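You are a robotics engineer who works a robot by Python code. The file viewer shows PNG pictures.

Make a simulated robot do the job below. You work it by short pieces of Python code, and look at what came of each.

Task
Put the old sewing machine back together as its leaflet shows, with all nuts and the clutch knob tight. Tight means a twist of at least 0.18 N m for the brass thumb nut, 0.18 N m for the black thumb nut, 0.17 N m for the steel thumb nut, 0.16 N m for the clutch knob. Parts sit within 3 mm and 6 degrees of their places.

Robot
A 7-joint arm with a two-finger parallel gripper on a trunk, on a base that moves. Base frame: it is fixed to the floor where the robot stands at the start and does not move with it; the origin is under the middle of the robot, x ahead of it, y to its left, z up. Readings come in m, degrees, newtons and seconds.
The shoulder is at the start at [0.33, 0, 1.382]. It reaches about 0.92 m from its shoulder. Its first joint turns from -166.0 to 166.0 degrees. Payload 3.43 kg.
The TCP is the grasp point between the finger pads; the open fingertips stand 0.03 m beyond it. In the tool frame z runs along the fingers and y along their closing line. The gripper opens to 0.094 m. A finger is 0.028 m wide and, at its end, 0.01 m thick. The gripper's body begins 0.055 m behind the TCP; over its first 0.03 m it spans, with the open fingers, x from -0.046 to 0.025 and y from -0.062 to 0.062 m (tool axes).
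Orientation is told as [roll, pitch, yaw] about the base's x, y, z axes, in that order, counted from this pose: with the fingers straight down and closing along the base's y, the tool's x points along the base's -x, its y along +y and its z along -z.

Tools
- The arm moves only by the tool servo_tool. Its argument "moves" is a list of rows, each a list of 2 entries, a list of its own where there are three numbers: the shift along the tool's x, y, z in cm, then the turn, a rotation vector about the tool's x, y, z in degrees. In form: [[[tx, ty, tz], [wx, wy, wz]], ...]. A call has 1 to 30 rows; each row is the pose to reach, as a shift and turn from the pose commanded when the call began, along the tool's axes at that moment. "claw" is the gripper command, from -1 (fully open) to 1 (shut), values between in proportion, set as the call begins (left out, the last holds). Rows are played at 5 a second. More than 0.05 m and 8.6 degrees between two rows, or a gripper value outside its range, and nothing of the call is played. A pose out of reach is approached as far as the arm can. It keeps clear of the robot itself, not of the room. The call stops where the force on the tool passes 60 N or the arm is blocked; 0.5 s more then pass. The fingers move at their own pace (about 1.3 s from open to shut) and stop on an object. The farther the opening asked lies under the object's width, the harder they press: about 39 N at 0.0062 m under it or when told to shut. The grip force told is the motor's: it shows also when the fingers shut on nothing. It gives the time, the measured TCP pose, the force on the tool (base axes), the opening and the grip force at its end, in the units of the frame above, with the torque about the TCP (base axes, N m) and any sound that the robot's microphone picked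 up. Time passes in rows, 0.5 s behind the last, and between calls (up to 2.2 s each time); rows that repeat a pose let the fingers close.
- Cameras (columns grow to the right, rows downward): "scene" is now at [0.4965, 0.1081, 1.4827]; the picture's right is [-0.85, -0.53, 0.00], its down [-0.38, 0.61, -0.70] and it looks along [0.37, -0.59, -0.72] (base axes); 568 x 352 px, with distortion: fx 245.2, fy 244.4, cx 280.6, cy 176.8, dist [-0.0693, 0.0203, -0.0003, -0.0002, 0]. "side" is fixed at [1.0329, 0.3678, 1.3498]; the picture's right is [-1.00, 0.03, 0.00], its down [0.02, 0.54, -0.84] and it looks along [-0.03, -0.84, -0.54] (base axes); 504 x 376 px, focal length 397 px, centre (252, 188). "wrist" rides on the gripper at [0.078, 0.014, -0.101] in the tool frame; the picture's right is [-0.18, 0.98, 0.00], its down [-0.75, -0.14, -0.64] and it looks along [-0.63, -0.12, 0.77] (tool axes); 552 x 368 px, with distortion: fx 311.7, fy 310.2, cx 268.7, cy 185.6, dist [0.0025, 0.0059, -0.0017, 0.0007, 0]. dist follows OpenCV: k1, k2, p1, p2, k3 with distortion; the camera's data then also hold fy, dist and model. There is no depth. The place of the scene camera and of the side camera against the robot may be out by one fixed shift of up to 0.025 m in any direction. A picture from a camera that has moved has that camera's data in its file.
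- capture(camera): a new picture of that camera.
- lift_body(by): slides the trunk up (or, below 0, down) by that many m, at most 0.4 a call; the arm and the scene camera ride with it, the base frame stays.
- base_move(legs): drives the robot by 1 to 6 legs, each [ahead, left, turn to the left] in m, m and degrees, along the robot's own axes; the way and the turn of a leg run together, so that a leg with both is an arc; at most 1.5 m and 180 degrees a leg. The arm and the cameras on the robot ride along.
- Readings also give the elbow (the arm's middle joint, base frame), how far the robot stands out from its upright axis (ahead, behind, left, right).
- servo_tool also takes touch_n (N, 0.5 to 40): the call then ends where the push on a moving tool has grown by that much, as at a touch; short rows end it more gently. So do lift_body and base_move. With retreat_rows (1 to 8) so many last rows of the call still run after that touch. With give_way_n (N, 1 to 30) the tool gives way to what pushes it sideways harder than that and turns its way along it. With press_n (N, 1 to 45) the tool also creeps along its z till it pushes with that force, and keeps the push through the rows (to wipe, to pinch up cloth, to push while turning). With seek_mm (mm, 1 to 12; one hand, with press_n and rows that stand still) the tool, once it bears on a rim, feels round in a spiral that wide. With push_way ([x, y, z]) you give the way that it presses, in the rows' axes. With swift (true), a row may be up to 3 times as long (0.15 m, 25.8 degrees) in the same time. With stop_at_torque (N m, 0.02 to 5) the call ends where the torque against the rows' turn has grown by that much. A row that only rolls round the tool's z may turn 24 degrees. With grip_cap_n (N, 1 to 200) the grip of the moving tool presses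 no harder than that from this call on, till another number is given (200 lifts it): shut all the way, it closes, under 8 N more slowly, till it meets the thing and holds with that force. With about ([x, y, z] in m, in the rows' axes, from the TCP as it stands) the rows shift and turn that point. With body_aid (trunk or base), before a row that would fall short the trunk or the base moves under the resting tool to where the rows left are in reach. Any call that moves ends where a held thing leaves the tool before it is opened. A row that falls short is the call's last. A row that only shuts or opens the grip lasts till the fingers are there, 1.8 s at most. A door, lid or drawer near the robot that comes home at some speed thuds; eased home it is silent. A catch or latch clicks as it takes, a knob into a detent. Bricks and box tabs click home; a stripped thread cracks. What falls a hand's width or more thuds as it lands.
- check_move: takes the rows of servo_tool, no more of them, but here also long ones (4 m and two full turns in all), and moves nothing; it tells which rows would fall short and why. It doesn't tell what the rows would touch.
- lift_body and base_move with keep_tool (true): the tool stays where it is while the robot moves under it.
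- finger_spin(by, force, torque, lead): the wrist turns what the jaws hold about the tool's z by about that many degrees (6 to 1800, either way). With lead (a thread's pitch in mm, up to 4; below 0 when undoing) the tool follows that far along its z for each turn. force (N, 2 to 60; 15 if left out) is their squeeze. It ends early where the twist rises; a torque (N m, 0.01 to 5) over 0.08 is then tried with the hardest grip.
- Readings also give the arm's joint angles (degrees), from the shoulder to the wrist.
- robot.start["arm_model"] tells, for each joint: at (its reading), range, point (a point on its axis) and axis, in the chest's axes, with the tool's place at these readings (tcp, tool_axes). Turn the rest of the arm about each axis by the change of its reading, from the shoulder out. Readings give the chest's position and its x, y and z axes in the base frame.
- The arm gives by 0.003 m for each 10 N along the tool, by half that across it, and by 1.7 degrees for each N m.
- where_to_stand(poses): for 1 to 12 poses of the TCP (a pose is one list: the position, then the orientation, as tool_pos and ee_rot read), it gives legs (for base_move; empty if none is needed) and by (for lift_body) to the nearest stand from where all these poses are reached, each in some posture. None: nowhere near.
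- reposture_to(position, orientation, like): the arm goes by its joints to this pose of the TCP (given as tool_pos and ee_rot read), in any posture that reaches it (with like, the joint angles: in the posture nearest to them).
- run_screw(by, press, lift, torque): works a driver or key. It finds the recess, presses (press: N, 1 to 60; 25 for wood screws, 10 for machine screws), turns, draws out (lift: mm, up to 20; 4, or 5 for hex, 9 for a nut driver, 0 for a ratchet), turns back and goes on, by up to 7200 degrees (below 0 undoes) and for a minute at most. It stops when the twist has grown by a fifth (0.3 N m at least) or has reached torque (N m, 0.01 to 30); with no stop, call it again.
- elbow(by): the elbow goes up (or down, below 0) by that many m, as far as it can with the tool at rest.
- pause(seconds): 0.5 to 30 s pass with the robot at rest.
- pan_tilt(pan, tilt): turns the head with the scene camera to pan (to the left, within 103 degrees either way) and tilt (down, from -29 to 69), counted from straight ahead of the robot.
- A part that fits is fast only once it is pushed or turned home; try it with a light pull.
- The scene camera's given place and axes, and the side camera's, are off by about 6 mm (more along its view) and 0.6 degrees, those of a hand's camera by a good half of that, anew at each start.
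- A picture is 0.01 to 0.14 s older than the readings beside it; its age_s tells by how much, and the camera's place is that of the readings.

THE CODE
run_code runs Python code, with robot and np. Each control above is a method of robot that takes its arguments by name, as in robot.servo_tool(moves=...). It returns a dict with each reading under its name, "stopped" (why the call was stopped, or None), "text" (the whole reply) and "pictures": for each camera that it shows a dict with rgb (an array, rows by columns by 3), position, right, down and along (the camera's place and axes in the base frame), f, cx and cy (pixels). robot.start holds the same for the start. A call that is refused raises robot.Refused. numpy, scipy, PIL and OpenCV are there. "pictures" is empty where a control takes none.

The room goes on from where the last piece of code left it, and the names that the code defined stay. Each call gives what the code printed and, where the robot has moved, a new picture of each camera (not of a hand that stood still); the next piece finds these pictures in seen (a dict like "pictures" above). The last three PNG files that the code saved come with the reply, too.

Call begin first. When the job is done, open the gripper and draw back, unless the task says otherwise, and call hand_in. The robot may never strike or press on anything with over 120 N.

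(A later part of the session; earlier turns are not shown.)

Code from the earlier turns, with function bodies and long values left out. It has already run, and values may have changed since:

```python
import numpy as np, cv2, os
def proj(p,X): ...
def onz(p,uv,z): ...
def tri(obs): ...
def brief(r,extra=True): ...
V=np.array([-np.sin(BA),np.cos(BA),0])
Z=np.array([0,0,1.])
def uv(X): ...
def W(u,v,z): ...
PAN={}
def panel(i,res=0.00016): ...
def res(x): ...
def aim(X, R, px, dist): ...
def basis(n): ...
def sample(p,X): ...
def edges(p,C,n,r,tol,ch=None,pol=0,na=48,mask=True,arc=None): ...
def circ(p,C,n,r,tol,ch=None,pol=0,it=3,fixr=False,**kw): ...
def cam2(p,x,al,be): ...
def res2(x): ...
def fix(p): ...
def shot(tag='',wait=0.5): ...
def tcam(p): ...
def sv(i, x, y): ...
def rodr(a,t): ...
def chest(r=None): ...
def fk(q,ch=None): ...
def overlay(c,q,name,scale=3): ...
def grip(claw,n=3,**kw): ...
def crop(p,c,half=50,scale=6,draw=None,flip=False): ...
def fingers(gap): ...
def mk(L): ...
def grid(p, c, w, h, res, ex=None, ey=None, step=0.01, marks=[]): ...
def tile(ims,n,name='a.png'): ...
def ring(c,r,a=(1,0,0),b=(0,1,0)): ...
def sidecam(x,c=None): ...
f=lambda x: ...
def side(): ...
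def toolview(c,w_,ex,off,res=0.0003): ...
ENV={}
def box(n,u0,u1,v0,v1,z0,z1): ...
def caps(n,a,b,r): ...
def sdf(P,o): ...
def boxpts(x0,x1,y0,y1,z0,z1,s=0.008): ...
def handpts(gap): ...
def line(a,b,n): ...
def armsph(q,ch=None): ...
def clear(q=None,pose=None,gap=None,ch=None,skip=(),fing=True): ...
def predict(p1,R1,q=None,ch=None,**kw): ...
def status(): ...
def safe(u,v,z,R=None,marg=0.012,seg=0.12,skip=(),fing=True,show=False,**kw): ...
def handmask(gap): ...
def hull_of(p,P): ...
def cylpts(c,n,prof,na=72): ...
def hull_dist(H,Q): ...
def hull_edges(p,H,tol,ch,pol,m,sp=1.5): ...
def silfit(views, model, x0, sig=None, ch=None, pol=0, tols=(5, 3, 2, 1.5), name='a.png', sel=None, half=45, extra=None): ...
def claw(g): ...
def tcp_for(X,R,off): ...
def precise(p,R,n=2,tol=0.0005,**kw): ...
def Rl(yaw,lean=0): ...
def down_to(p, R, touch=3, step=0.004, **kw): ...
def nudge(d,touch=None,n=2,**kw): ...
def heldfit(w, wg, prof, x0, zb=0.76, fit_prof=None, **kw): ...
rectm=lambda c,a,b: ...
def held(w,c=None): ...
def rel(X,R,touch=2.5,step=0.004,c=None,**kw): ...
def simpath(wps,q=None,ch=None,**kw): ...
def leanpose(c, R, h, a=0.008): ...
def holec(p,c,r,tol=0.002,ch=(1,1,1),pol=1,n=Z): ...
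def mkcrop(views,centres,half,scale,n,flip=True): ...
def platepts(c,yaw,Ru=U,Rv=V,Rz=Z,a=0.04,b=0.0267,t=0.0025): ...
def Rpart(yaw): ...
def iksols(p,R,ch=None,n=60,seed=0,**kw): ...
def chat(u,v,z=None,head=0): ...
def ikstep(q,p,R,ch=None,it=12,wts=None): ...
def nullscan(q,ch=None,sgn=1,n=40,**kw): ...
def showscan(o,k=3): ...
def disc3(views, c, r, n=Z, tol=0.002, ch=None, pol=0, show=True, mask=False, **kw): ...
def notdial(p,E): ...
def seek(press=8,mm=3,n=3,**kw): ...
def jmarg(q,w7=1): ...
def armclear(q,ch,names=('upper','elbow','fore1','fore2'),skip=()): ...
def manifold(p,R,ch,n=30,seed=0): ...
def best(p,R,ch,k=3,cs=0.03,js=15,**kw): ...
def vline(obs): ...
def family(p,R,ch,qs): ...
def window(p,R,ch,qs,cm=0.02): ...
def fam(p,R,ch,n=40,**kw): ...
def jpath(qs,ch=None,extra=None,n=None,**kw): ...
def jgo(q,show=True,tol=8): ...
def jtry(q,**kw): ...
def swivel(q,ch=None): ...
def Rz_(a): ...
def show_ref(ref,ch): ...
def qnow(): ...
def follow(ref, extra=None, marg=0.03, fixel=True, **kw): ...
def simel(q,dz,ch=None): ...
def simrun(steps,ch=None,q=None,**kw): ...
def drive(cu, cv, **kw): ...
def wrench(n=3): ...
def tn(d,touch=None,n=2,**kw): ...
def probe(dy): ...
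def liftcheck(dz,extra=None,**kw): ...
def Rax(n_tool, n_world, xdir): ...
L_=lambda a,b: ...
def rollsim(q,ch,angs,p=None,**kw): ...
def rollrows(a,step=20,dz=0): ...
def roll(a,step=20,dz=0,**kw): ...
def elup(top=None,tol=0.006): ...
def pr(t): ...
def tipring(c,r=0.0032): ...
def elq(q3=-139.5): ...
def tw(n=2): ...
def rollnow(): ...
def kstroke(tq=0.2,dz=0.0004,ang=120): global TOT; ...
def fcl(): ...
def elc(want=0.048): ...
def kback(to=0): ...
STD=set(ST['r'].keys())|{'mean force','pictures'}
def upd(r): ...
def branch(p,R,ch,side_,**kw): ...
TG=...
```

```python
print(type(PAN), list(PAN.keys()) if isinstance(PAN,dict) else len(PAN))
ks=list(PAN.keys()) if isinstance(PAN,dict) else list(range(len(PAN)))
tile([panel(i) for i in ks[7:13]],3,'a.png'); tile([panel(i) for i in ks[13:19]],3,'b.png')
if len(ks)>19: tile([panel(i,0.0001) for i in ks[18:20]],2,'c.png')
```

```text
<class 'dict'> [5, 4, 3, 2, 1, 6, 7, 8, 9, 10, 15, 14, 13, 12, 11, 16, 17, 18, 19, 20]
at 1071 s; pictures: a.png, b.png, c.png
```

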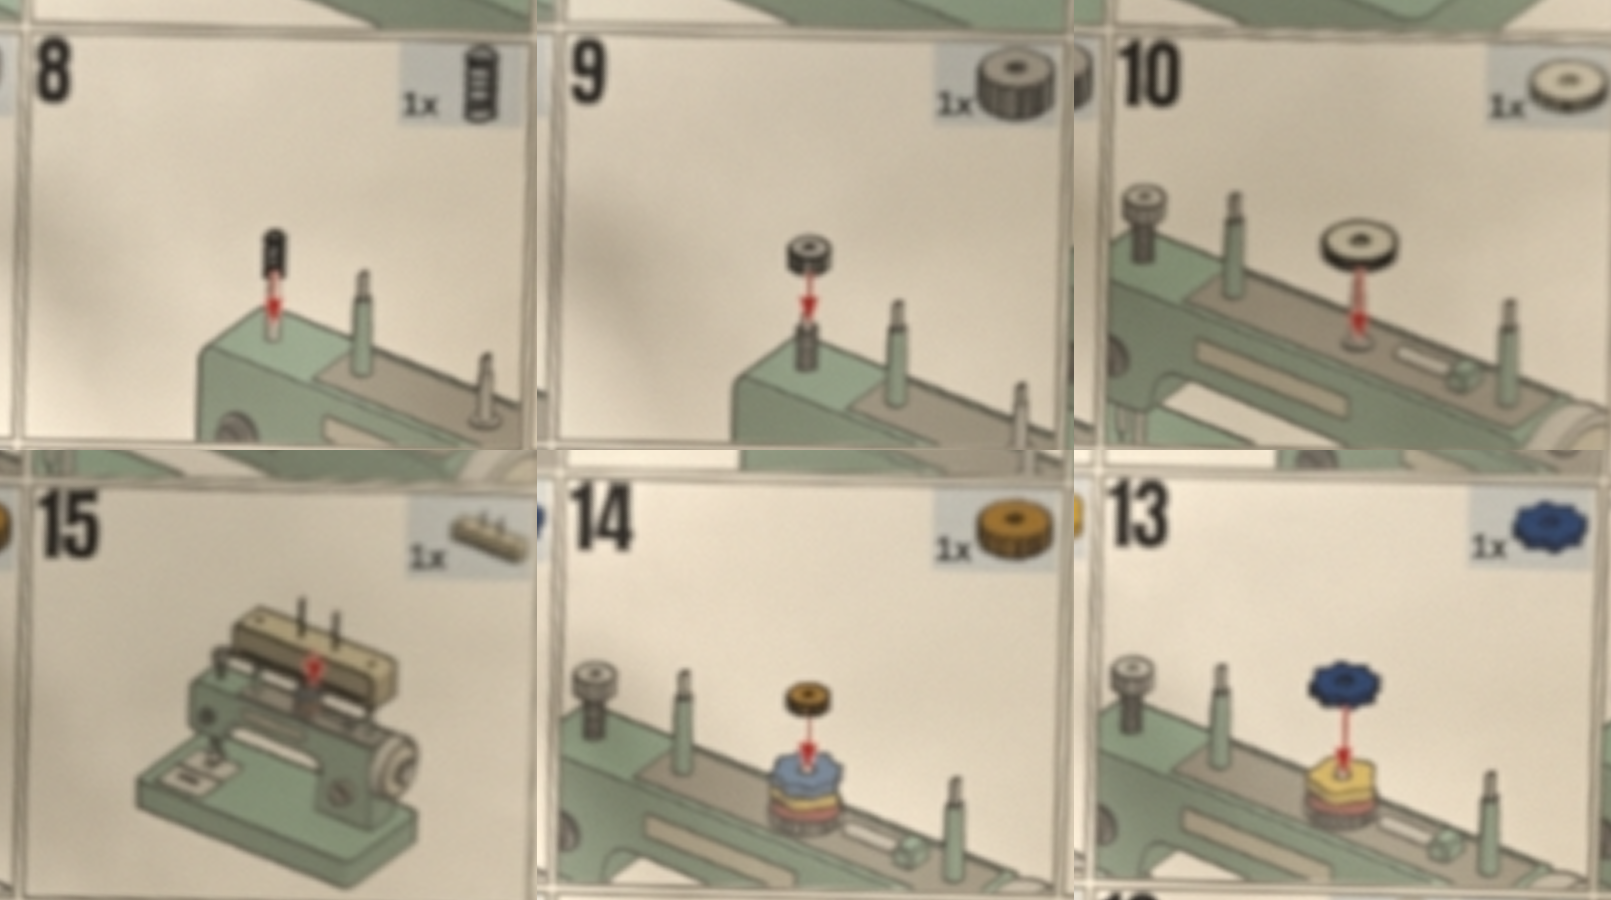

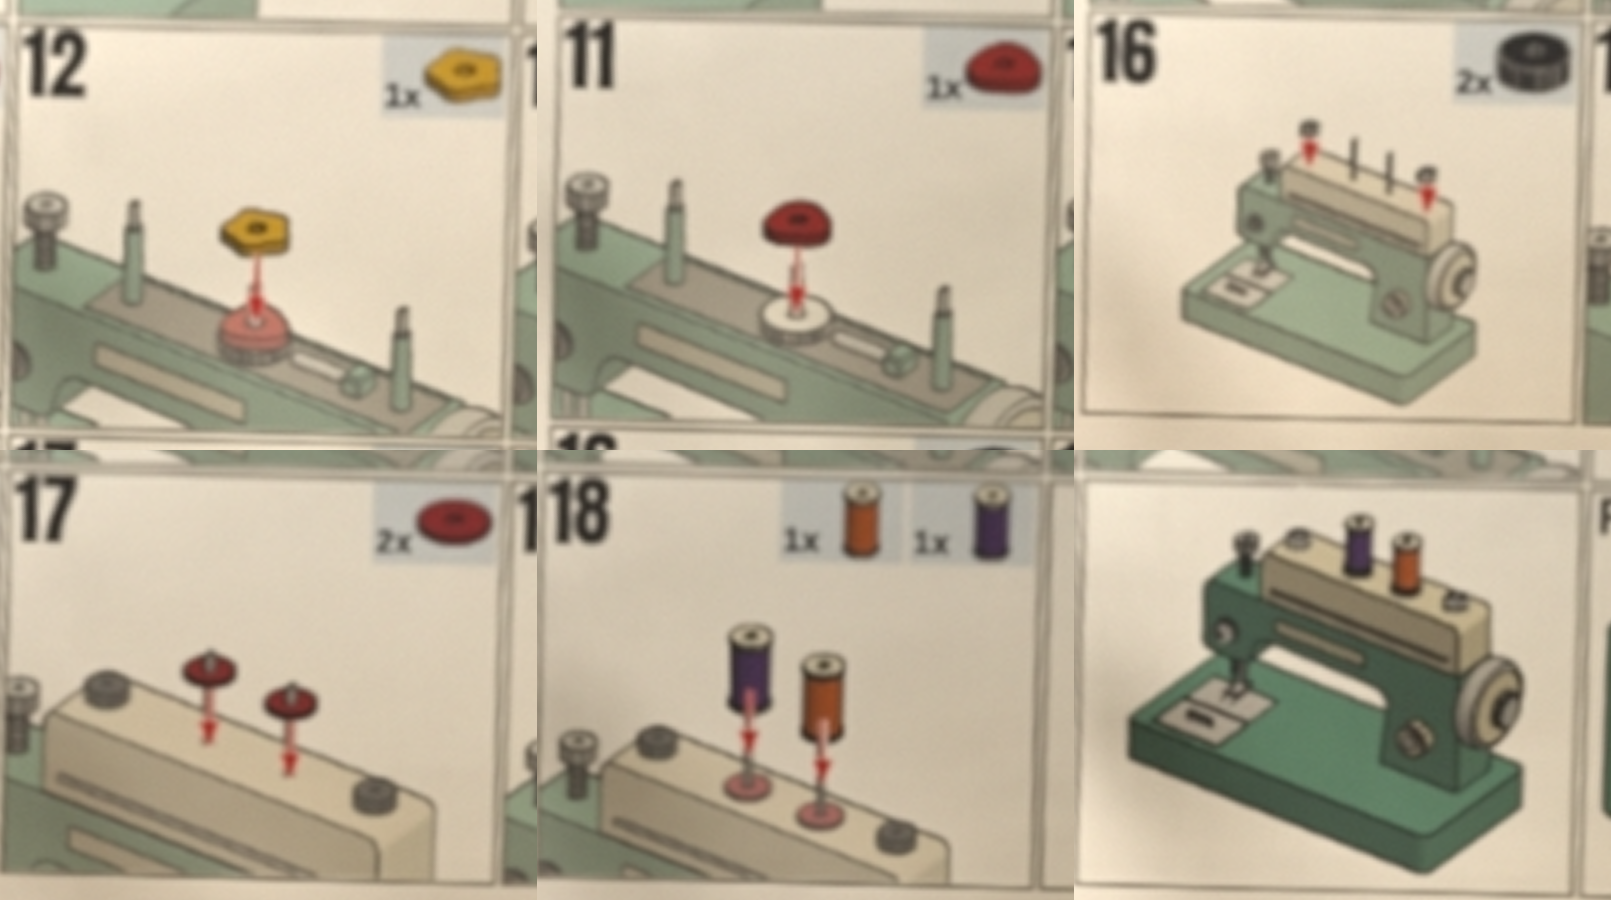

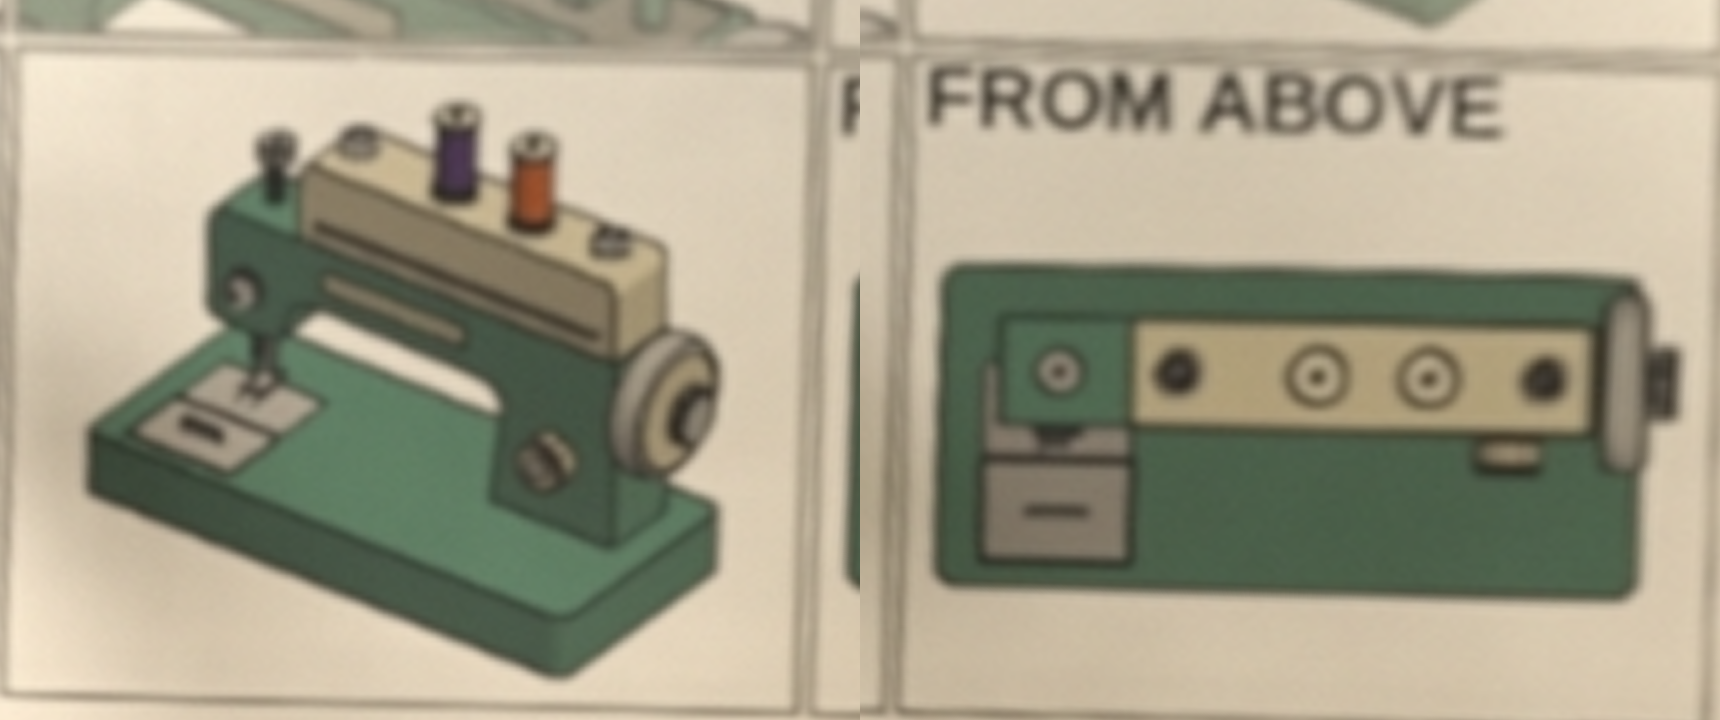

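```python
drive(0.64,-0.30); status()
simrun([(1.12,-0.06,1.10,Rl(0,0)),(1.12,-0.06,1.06,Rl(0,0)),(1.1325,-0.05,1.06,Rl(-80,0)),(1.1325,-0.05,1.06,Rl(60,0))])
```

```text
drive None [0.2467, -0.3589, -11.1] [ 0.6407 -0.3052  1.3958] (0.087, 'fing', 'postR')
uv [ 1.0872 -0.2746  1.129 ] rot [ 0.   0.  -0.6] q [-56.6, 78.2, 88.9, 101.8, -78.6, -93.3, -44.4] elb [ 0.8744 -0.0258  1.3209] gap 0.064 F [0.9, -0.4, 0.3] clr [(0.0865, 'fing', 'postR'), (0.1672, 'body', 'postR'), (0.205, 'neck', 'postR')]
   (1.12, -0.06, 1.1) [-70.  79.  90.  80. -79. -88. -10.] 0.0 (0.0542, 'fing', 'postL') [0.801  0.0235 1.323 ] (0.2665, 'fore2', 'wall')
   (1.12, -0.06, 1.06) [-70.  76.  92.  78. -76. -85.  -9.] 0.0 (0.0182, 'fing', 'postL') [0.8012 0.0181 1.3022] (0.2327, 'fore2', 'postL')
   (1.1325, -0.05, 1.06) [-68.  79.  95.  73. -80. -82.  73.] 0.0001 (0.0178, 'fing', 'postL') [0.8135 0.0162 1.319 ] (0.2375, 'fore2', 'postL')
   (1.1325, -0.05, 1.06) [-68.  74.  88.  73. -74. -87. -66.] 0.0001 (0.0238, 'fing', 'postL') [0.8089 0.0109 1.2918] (0.2353, 'fore2', 'postL')
at 1073 s; pictures: scene, wrist, side
```

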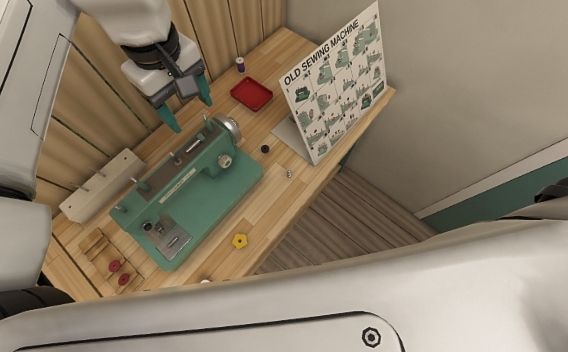

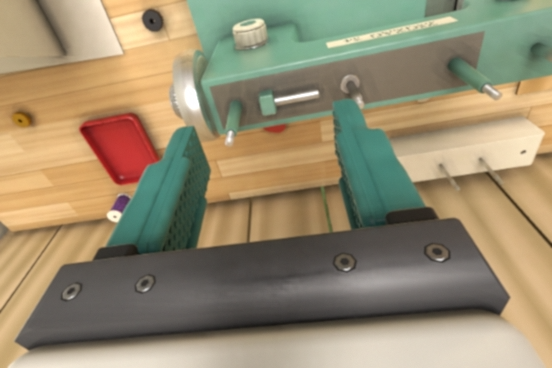

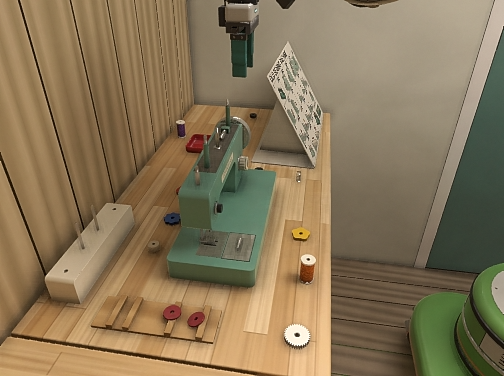

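```python
PS=[]
safe(1.1325,-0.05,1.10,Rl(0,0),claw=claw(0.05))
for yaw,z in [(0,1.03),(-85,1.03),(-165,1.03),(80,1.07)]:
    if yaw==80: safe(1.1325,-0.05,1.07,Rl(-40,0))
    safe(1.1325,-0.05,z,Rl(yaw,0)); PS.append(shot('ps')); print(qnow(),clear(qnow())[0])
c0=W(1.1325,-0.053,0.981); cs=[proj(p,c0) for p in PS]
tile([crop(p,c,45,6,[(c0,(255,0,0))]) for p,c in zip(PS,cs)],2)
```

```text
[-66.8  72.4  91.3  70.5 -73.3 -83.2  -5. ] (0.0252, 'fing', 'postL')
[-67.1  75.6  96.2  70.6 -78.5 -79.7  79.3] (0.0262, 'fing', 'postS')
[-66.8  77.6  99.4  70.6 -81.4 -77.1 159.2] (0.0247, 'fing', 'postS')
[-68.4  73.5  86.2  74.4 -73.3 -89.  -85.6] (0.0559, 'fing', 'postL')
at 1095 s; pictures: scene, wrist, side, a.png
```

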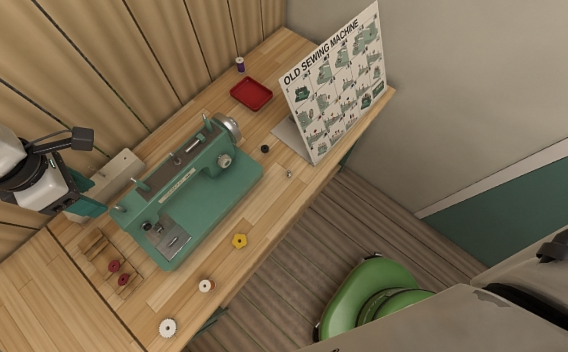

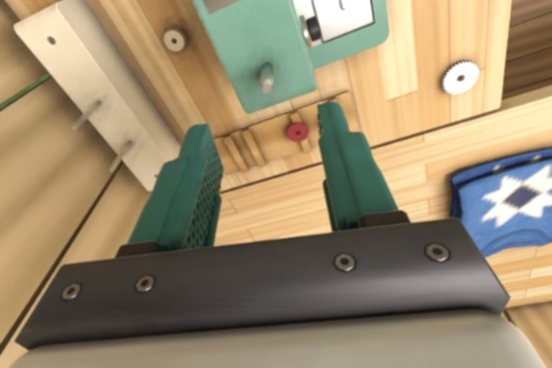

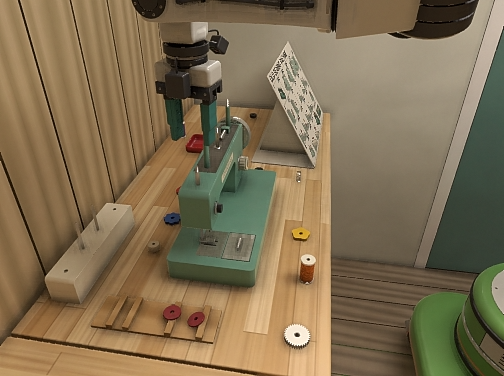

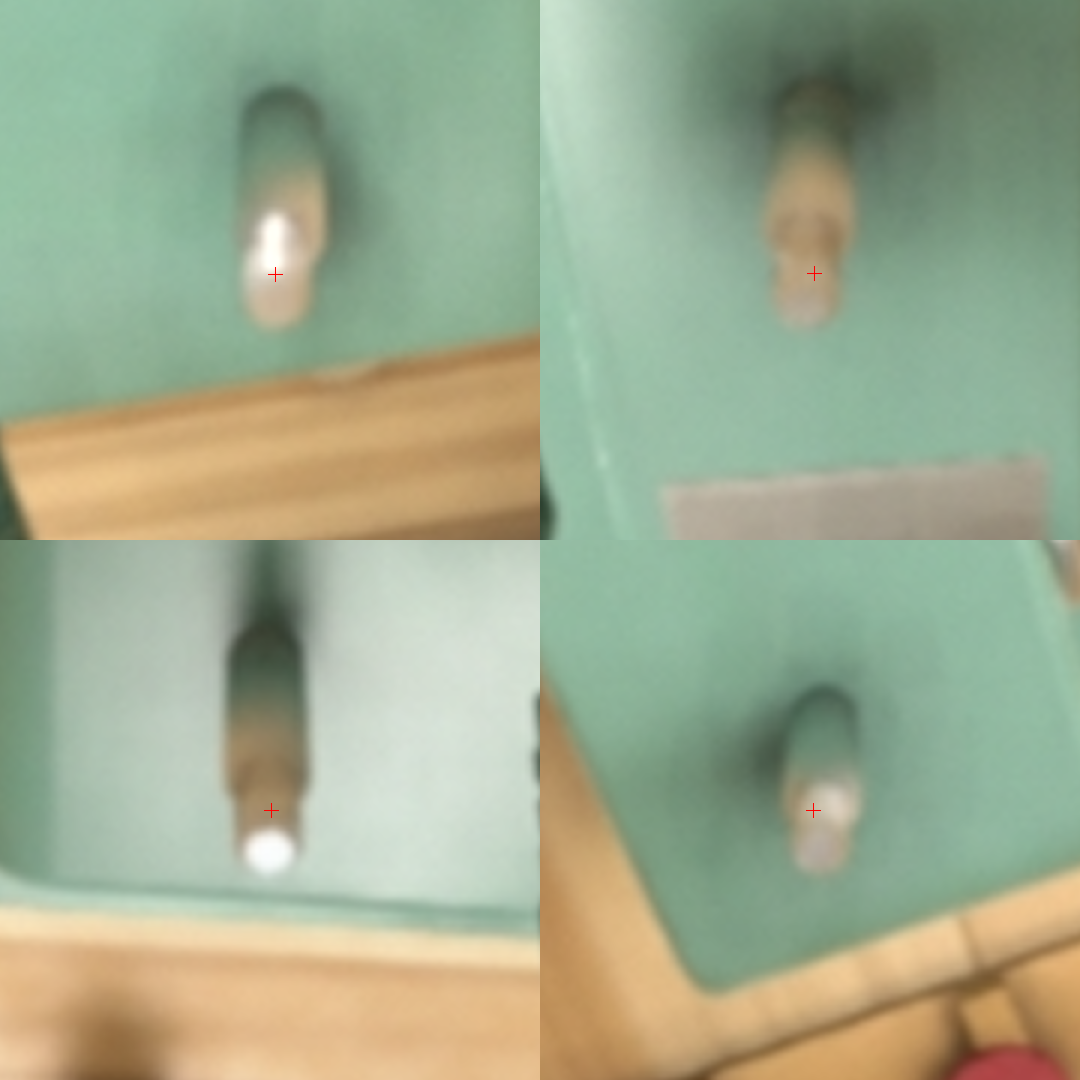

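```python
f_=mkcrop(PS,cs,45,6,2,flip=False)
X,e=tri([f_(0,277,305),f_(1,805,305),f_(2,269,852),f_(3,820,853)]); print(uv(X),e); SP=uv(X)
X2,e=tri([f_(0,281,125),f_(1,813,112),f_(2,266,658),f_(3,823,718)]); print(uv(X2),e)
def Wr(c,r): return np.array([W(*a) for a in ring(c,r)])
tile([crop(p,c,45,6,[(Wr(SP,0.003),(255,0,0)),(Wr((SP[0],SP[1],0.952),0.004),(0,0,255)),(Wr((SP[0],SP[1],0.976),0.004),(0,0,255))]) for p,c in zip(PS,cs)],2)
```

```text
[ 1.1321 -0.0522  0.9885] [0.9542 0.6068 1.36   1.4949]
[ 1.1322 -0.0524  0.9489] [1.0736 0.4694 0.8427 1.2229]
at 1095 s; pictures: a.png
```

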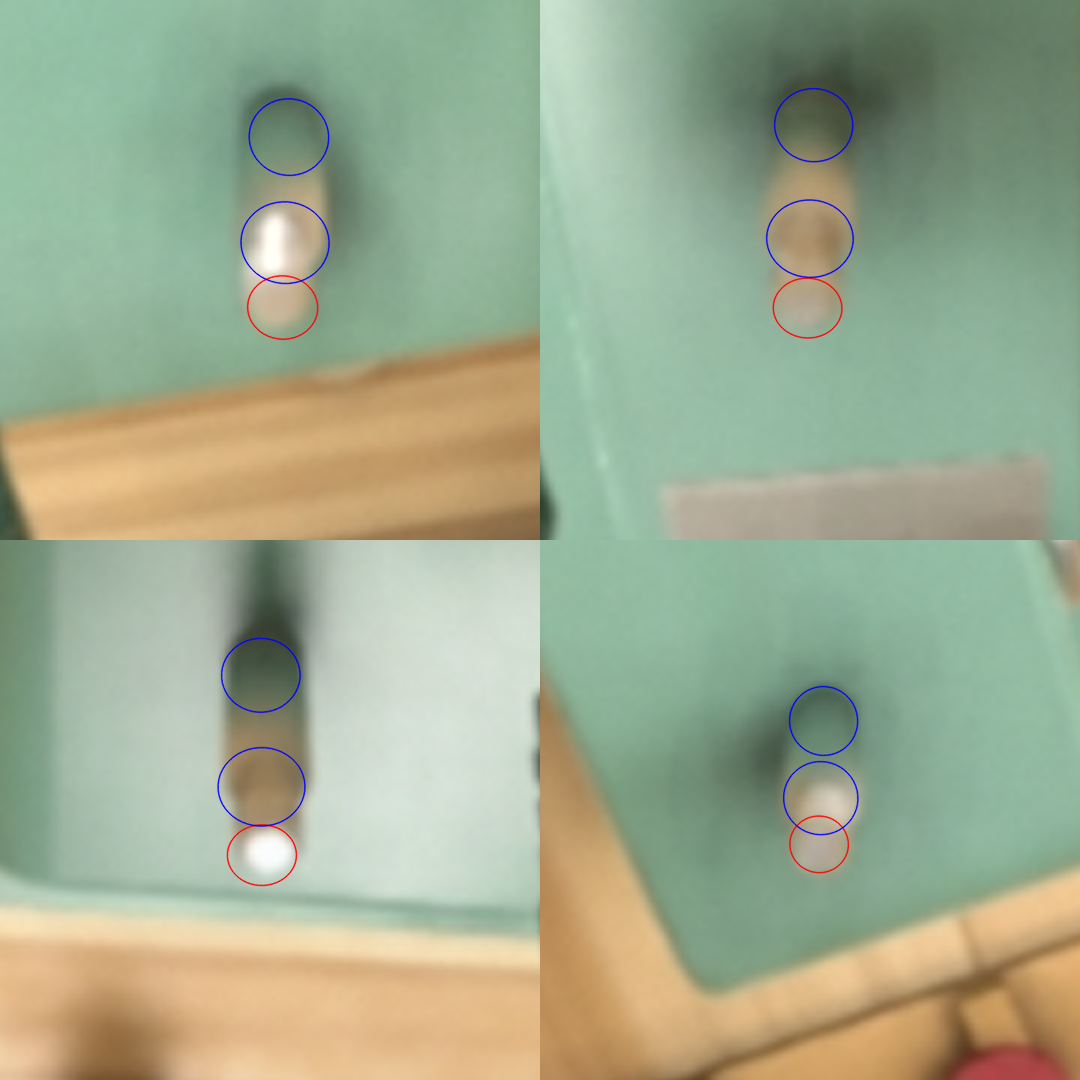

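```python
caps('postS',(1.1321,-0.0523,0.95),(1.1321,-0.0523,0.985),0.004)
safe(1.12,-0.06,1.10,Rl(0,0))
simrun([(0.9565,-0.38,1.08,Rl(0,0)),(0.9565,-0.405,0.85,Rl(0,0)),(0.9565,-0.405,0.85,Rl(-90,0)),(0.9565,-0.409,0.803,Rl(-90,0))])
safe(0.9565,-0.38,1.08,Rl(0,0)); safe(0.9565,-0.405,0.85,Rl(0,0),claw=claw(0.04)); SG=[shot('sp')]; status()
safe(0.9565,-0.405,0.85,Rl(-90,0)); SG.append(shot('sp')); status()
c0=W(0.9565,-0.409,0.775); cs=[proj(p,c0) for p in SG]
tile([crop(p,c,45,7,[(c0,(255,0,0))]) for p,c in zip(SG,cs)],2)
```

```text
(0.9565, -0.38, 1.08) [-52.  69.  96. 124. -69. -97. -72.] 0.0 (0.0509, 'fing', 'postL') [ 0.8845 -0.0584  1.2591] (0.2416, 'fore1', 'postL')
   (0.9565, -0.405, 0.85) [-50.  52. 116.  99. -47. -76. -63.] 0.0 (0.0283, 'body', 'leaflet') [ 0.8496 -0.1084  1.1591] (0.0843, 'fore2', 'wheel')
   (0.9565, -0.405, 0.85) [-35.  69. 128.  97. -60. -58.  11.] 0.0002 (0.0288, 'body', 'leaflet') [ 0.9352 -0.1344  1.2447] (0.0822, 'fore2', 'leaflet')
   (0.9565, -0.409, 0.803) [-33.  64. 130.  89. -58. -55.  14.] 0.0 (0.013, 'fing', 'bench') [ 0.9276 -0.152   1.2149] (0.0487, 'fore2', 'wheel')
uv [ 0.9582 -0.4059  0.8529] rot [-0.   0.4  0.3] q [-49.6, 53.1, 115.2, 99.0, -48.4, -76.1, -63.7] elb [ 0.8521 -0.1113  1.1607] gap 0.04 F [-0.8, 0.2, -0.1] clr [(0.0274, 'body', 'leaflet'), (0.0346, 'fing', 'spring'), (0.0642, 'neck', 'leaflet')]
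uv [ 0.9571 -0.4044  0.85  ] rot [  0.1   0.1 -89.9] q [-35.3, 69.3, 128.3, 97.6, -59.6, -58.3, 11.4] elb [ 0.9344 -0.1344  1.246 ] gap 0.04 F [0.5, 1.2, 0.2] clr [(0.033, 'fing', 'spring'), (0.0383, 'body', 'leaflet'), (0.059, 'fore2', 'leaflet')]
at 1108 s; pictures: scene, wrist, side, a.png
```

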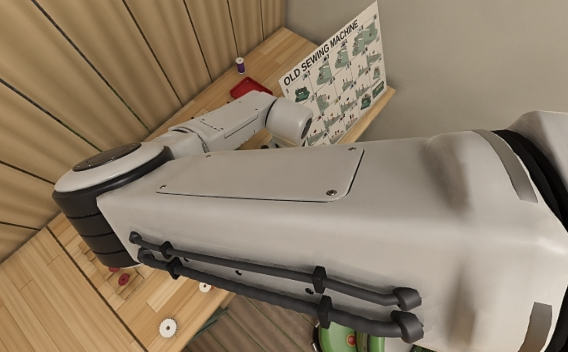

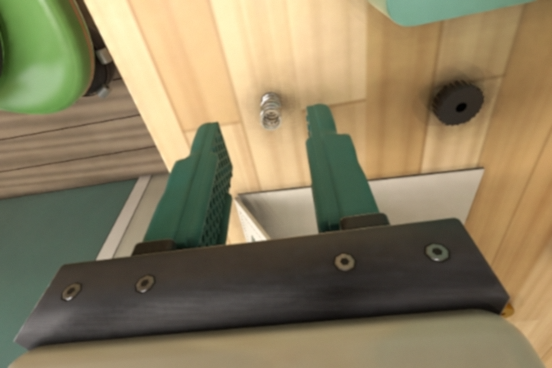

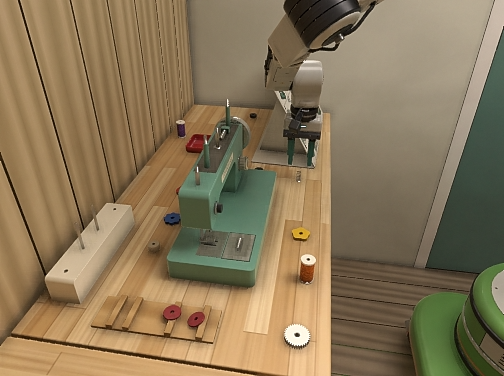

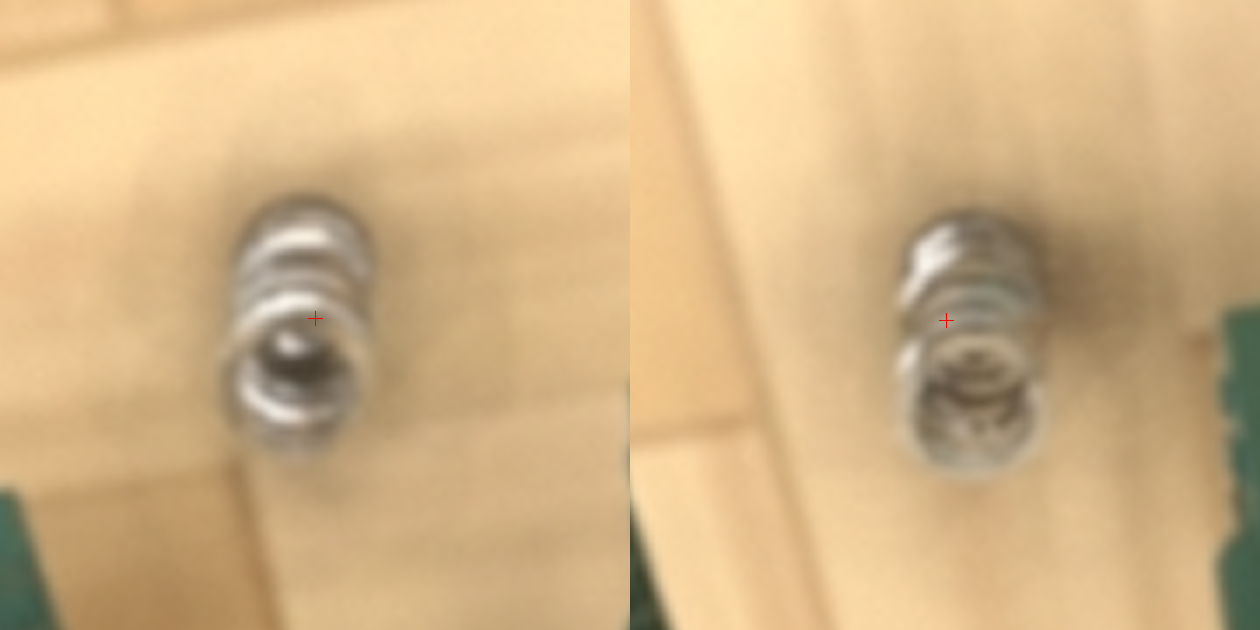

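```python
f_=mkcrop(SG,cs,45,7,2,flip=False)
X,e=tri([f_(0,294,392),f_(1,971,410)]); print('top',uv(X),e); 
X2,e=tri([f_(0,305,262),f_(1,973,277)]); print('bot',uv(X2),e)
print(uv(onz(*f_(0,305,262),0.7607)),uv(onz(*f_(1,973,277),0.7607)))
cS=(uv(X)+uv(X2))/2; zt=uv(X)[2]
tile([crop(p,c,45,7,[(Wr((cS[0],cS[1],zt),0.0065),(255,0,0)),(Wr((cS[0],cS[1],0.7607),0.0065),(0,0,255))]) for p,c in zip(SG,cs)],2)
```

```text
top [ 0.9579 -0.4112  0.7871] [1.071  1.0585]
bot [ 0.9579 -0.4113  0.7602] [1.4666 1.4483]
[ 0.9571 -0.4104  0.7607] [ 0.9584 -0.4119  0.7607]
at 1108 s; pictures: a.png
```

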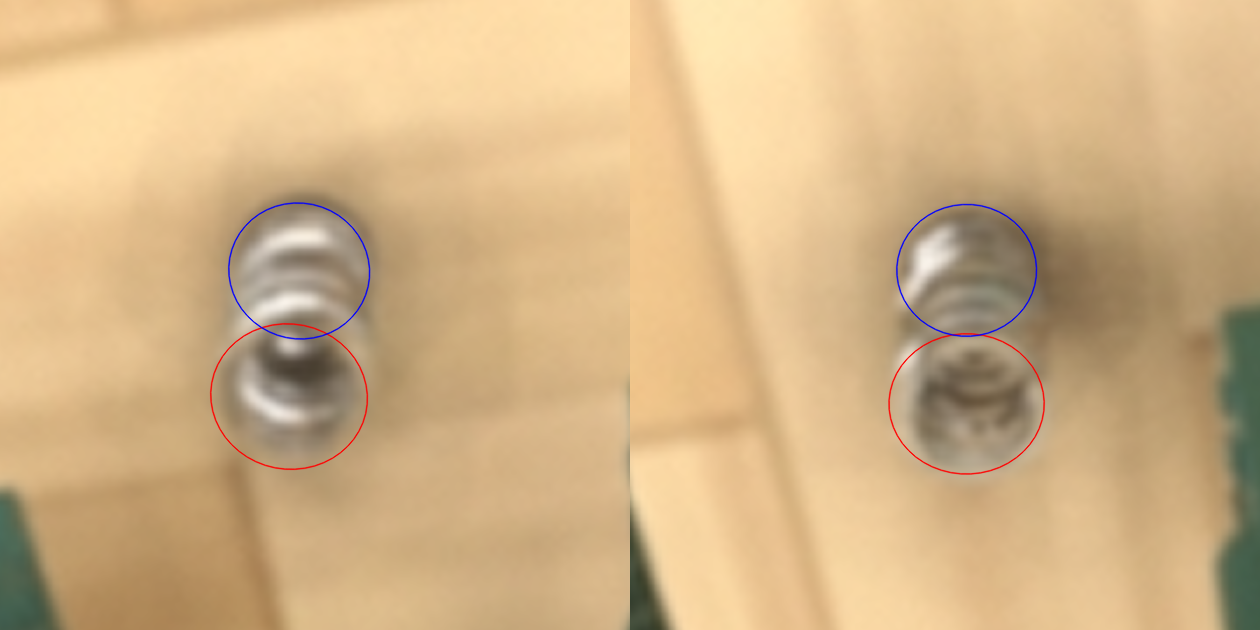

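```python
R1=Rl(-90,0); grip(claw(0.028),n=3)
safe(0.9582,-0.4115,0.825,R1,skip=('spring',)); w=shot('sp')
r=down_to(W(0.9582,-0.4115,0.798),R1,touch=3); print(r['stopped']); w=shot('sp'); print(uv(w['T'])); status()
tile([crop(w,proj(w,W(0.958,-0.4113,0.775)),55,7,[(Wr((cS[0],cS[1],zt),0.0065),(255,0,0)),(Wr((cS[0],cS[1],0.7607),0.0065),(0,0,255)),(np.array([w['T']+w['R'][:,2]*0.01,w['T']+w['R'][:,2]*0.038]),(0,160,0))])],1)
```

```text
None
[ 0.9581 -0.4127  0.7968]
uv [ 0.9572 -0.4127  0.7958] rot [ -0.2  -0.2 -90.1] q [-32.6, 63.6, 129.6, 88.0, -58.8, -54.0, 14.6] elb [ 0.9267 -0.1589  1.214 ] gap 0.0287 F [0.3, -0.4, 0.3] clr [(0.0057, 'fing', 'bench'), (0.0245, 'body', 'leaflet'), (0.0341, 'fore2', 'wheel')]
at 1113 s; pictures: scene, wrist, side, a.png
```

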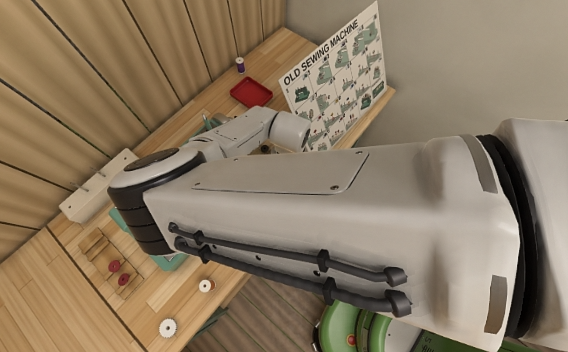

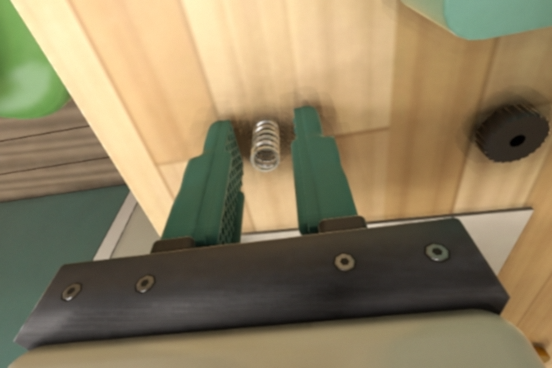

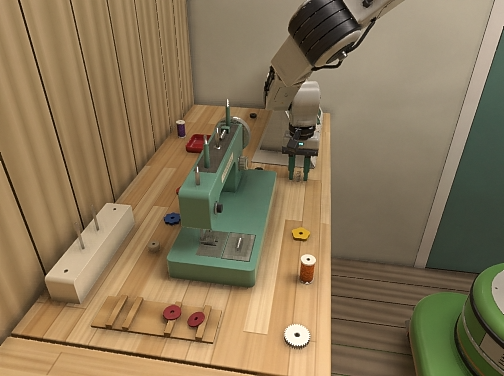

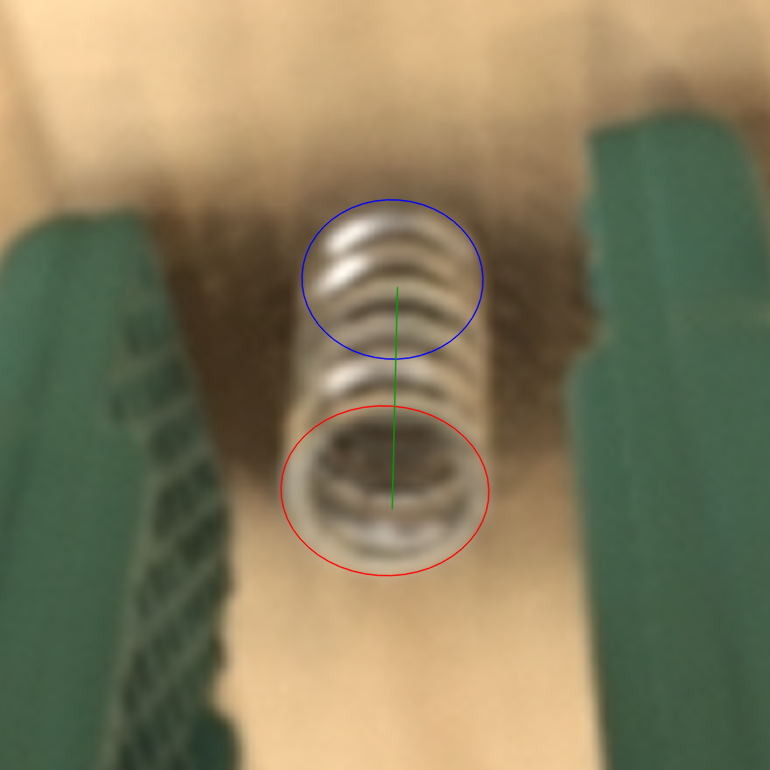

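```python
w0=w
r=grip(1,n=7,grip_cap_n=10); brief(r); wg=shot('spg')
o0=circ(w0,W(cS[0],cS[1],zt),Z,0.005,0.001,ch=(1,1,1),pol=1,mask=False,arc=(-10,190)); print(uv(o0[0]),o0[1:])
o=circ(wg,W(cS[0],cS[1],zt),Z,0.005,0.001,ch=(1,1,1),pol=1,mask=False); print(uv(o[0]),o[1:],wg['R'].T@(o[0]-wg['T']))
c=uv(o[0])
tile([crop(wg,proj(wg,W(0.958,-0.4113,0.775)),55,7,[(Wr(c,o[1]),(255,0,0)),(Wr(c,0.0065),(255,0,0)),(Wr((c[0],c[1],0.7607),0.0065),(0,0,255))])],1)
```

```text
t 1115.7 pos [0.8601, -0.5888, 0.7959] rot [0.0, -0.6, -101.1] F [-0.3, 0.2, 0.5] M [0.01, -0.01, 0.0] gap 0.0118 grip 5.9 stop None
   q [-32.9, 63.6, 129.6, 88.3, -58.4, -53.7, 14.5] elbow [0.8806, -0.3295, 1.2099]
   | mean force: [-0.06, -0.06, -0.01]
   | joints allow a turn about the tool's z of: [170.0, -240.0]
[ 0.9581 -0.4098  0.7871] (np.float64(0.004583150529077548), np.float64(0.25889783701858526), 48)
[ 0.9582 -0.4102  0.7871] (np.float64(0.0050248003712679845), np.float64(0.1339970849731551), 46) [0.0026 0.0005 0.01  ]
at 1116 s; pictures: scene, wrist, side, a.png
```

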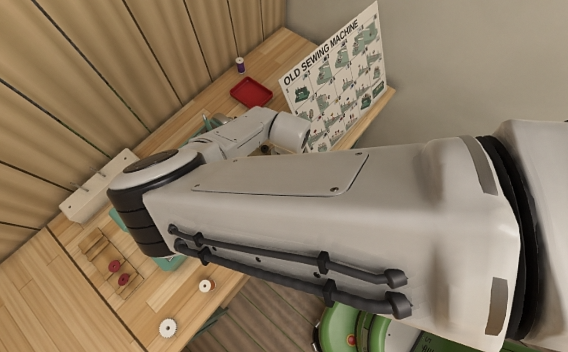

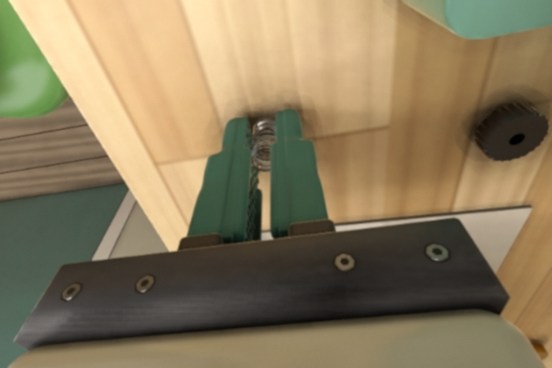

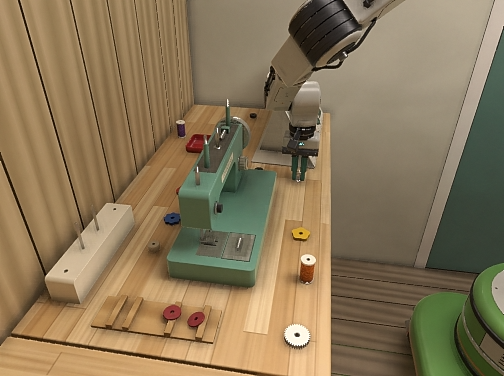

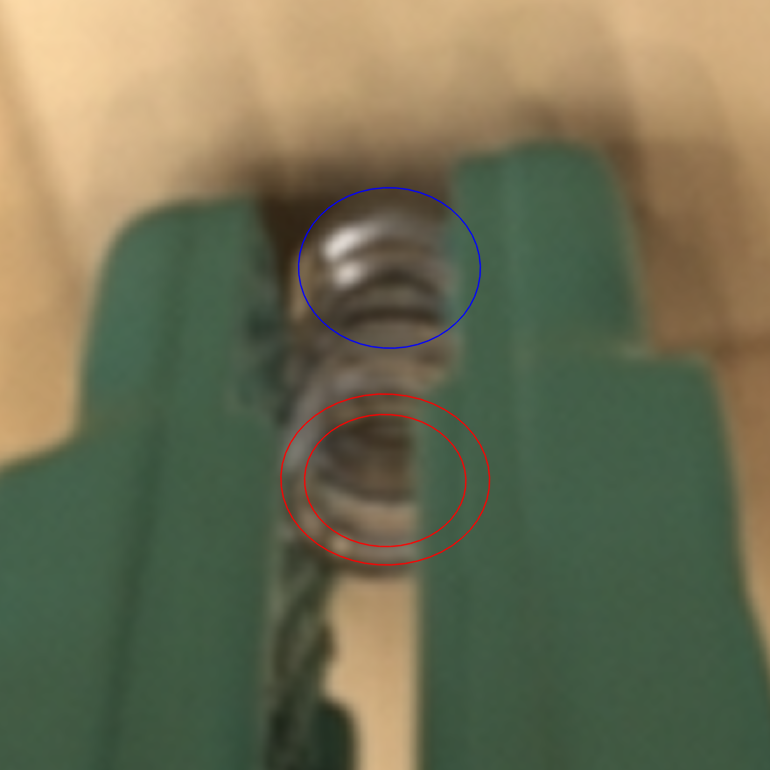

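```python
HC=wg['R'].T@(W(cS[0],cS[1],0.76)-wg['T']); HC[1]=0.0002; HN=wg['R'].T@Z; print(HC,HN)
del ENV['spring']
safe(0.9582,-0.405,0.87,skip=('bench',)); safe(0.9582,-0.38,1.0); safe(1.0,-0.2,1.09); 
RS=Rax(HN,Z,V)
P=tcp_for(W(1.1321,-0.0523,1.02),RS,HC); safe(uv(P)[0],uv(P)[1],1.09,RS); safe(*uv(P),RS,show=True); w=shot('a'); print(held(w))
r=rel(W(1.1321,-0.0523,0.993),RS); w=shot('a'); print(held(w),r['stopped'])
s=side(); Xh=w['T']+w['R']@HC
tile([crop(w,proj(w,Xh),45,7,[(Wr(held(w),0.0065),(255,0,0)),(Wr((1.1321,-0.0523,0.95),0.004),(0,0,255)),(Wr((1.1321,-0.0523,0.976),0.004),(0,0,255))]),crop(s,proj(s,Xh),21,15,[(Wr(held(w),0.0065),(255,0,0)),(Wr((1.1321,-0.0523,0.988),0.003),(0,0,255))])],2)
```

```text
[0.0018 0.0002 0.0371] [-0.0102  0.0002 -0.9999]
uv [ 1.132  -0.0552  1.0562] rot [  0.1  -0.8 -90. ] q [-67.7, 78.4, 96.4, 73.2, -81.4, -80.4, 83.1] elb [0.8102 0.0151 1.321 ] gap 0.012 F [0.8, -0.5, 0.1] clr [(0.0376, 'fing', 'postS'), (0.1004, 'body', 'postL'), (0.1368, 'neck', 'postL')]
[ 1.1325 -0.0531  1.0199]
[ 1.1313 -0.0504  0.9938] None
at 1128 s; pictures: scene, wrist, side, a.png
```

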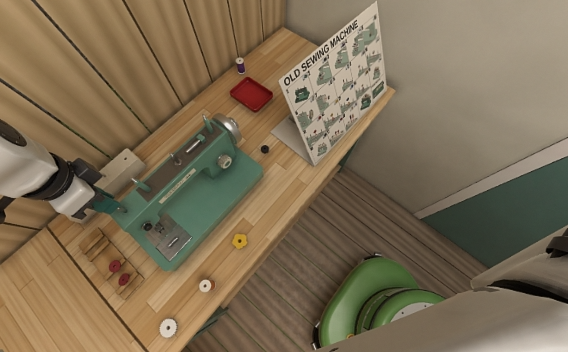

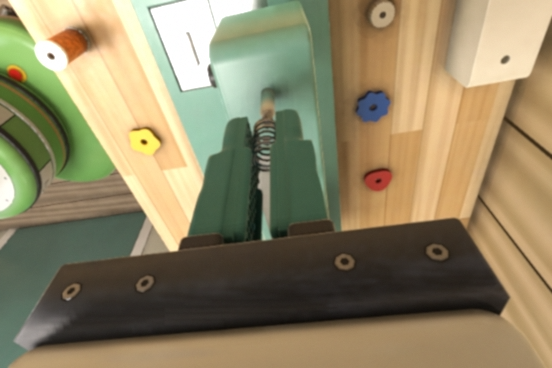

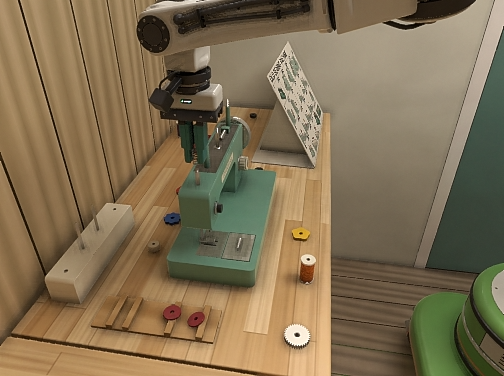

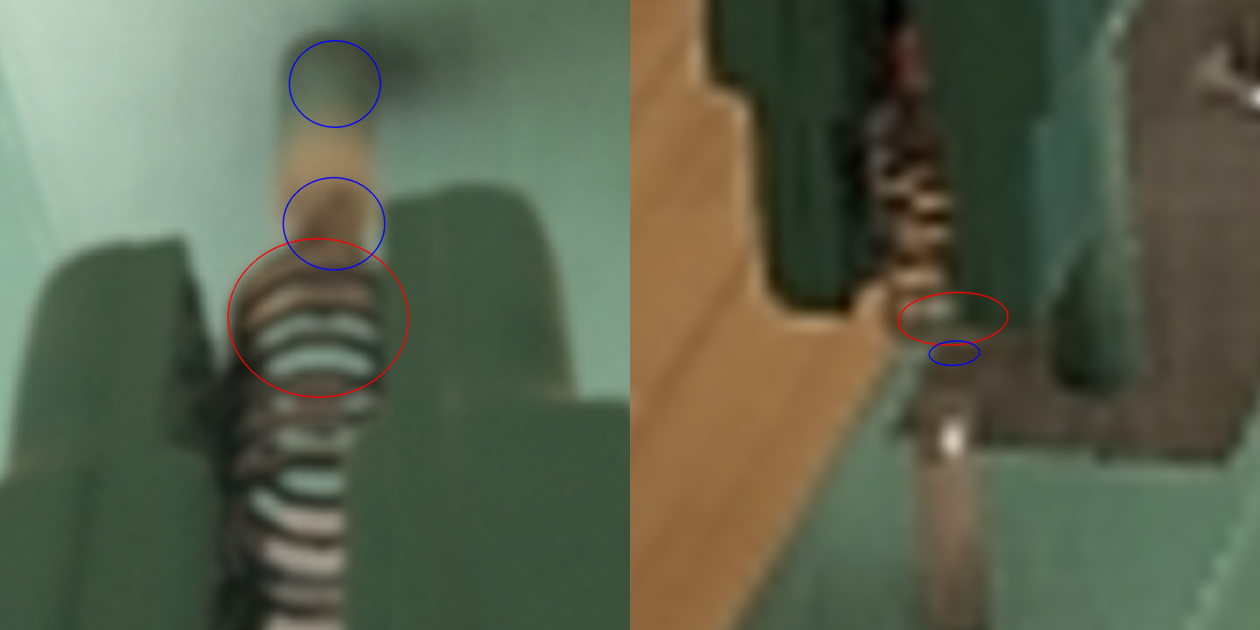

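```python
F0,M0=wrench(2)
for z in (0.982,0.968,0.953):
    r=rel(W(1.1318,-0.0518,z),RS,touch=2,step=0.003); w=shot('a'); print(held(w),r['stopped'],tw(1))
    if r['stopped']: break
Xh=w['T']+w['R']@HC
tile([crop(w,proj(w,Xh),45,7,[(Wr(held(w),0.0065),(255,0,0)),(Wr((1.1321,-0.0523,0.95),0.004),(0,0,255))])],1)
```

```text
[ 1.1312 -0.0526  0.9812] None (array([-0.3,  0.1, -0.1]), -0.01, array([ 0.02, -0.03,  0.01]))
[ 1.1321 -0.0521  0.9686] None (array([-0.6, -0.4, -0.7]), 0.04, array([-0.  ,  0.03, -0.04]))
   >> {'stopped in row 3': "the force on the tool changed by as much as was asked; the commanded pose now lies on the row's line, as far along as the tool got"}
[ 1.1324 -0.0513  0.9654] stopped in row 3: the force on the tool changed by as much as was asked; the commanded pose now lies on the row's line, as far along as the tool got (array([-0.9, -1.2, -0.4]), 0.03, array([-0.  , -0.01, -0.03]))
at 1136 s; pictures: scene, wrist, side, a.png
```

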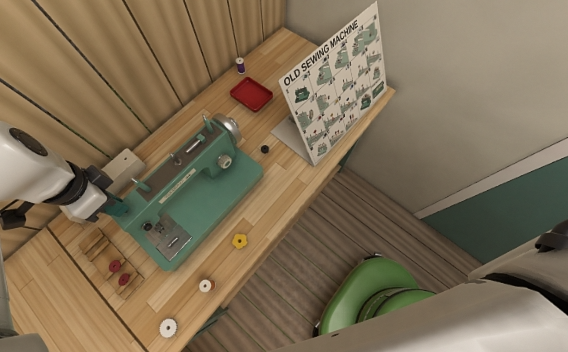

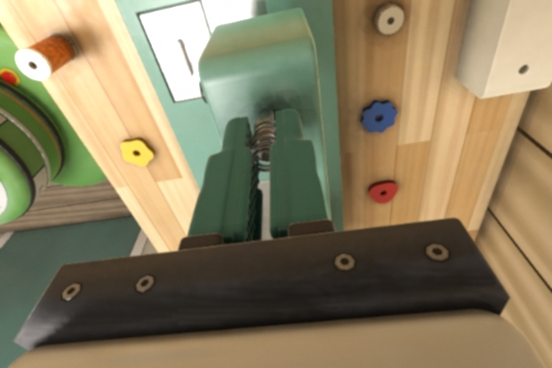

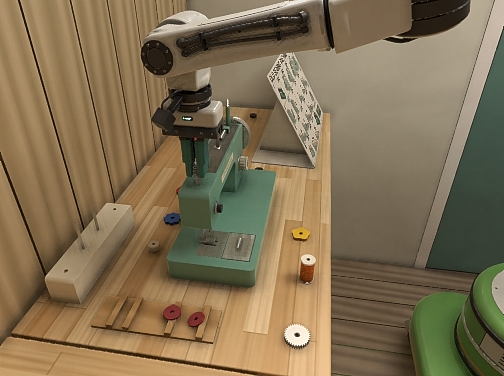

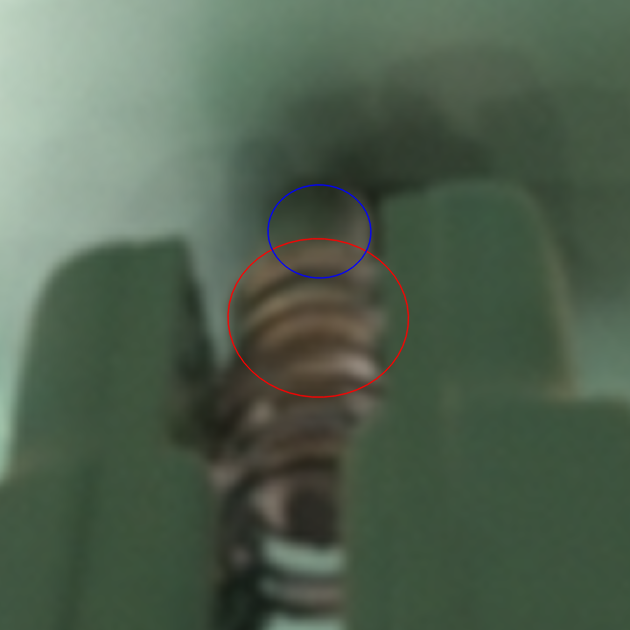

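```python
STD|={'stopped in row %d'%i for i in range(1,40)}
r=rel(W(1.1317,-0.0522,0.948),RS,touch=3,step=0.002); w=shot('a'); print(held(w),r['stopped'],tw(1))
```

```text
[ 1.1324 -0.0512  0.965 ] stopped in row 2: the force on the tool changed by as much as was asked; the commanded pose now lies on the row's line, as far along as the tool got (array([-1.8, -3. , -1. ]), -0.02, array([-0.1 ,  0.02,  0.02]))
at 1138 s; pictures: scene, wrist, side
```

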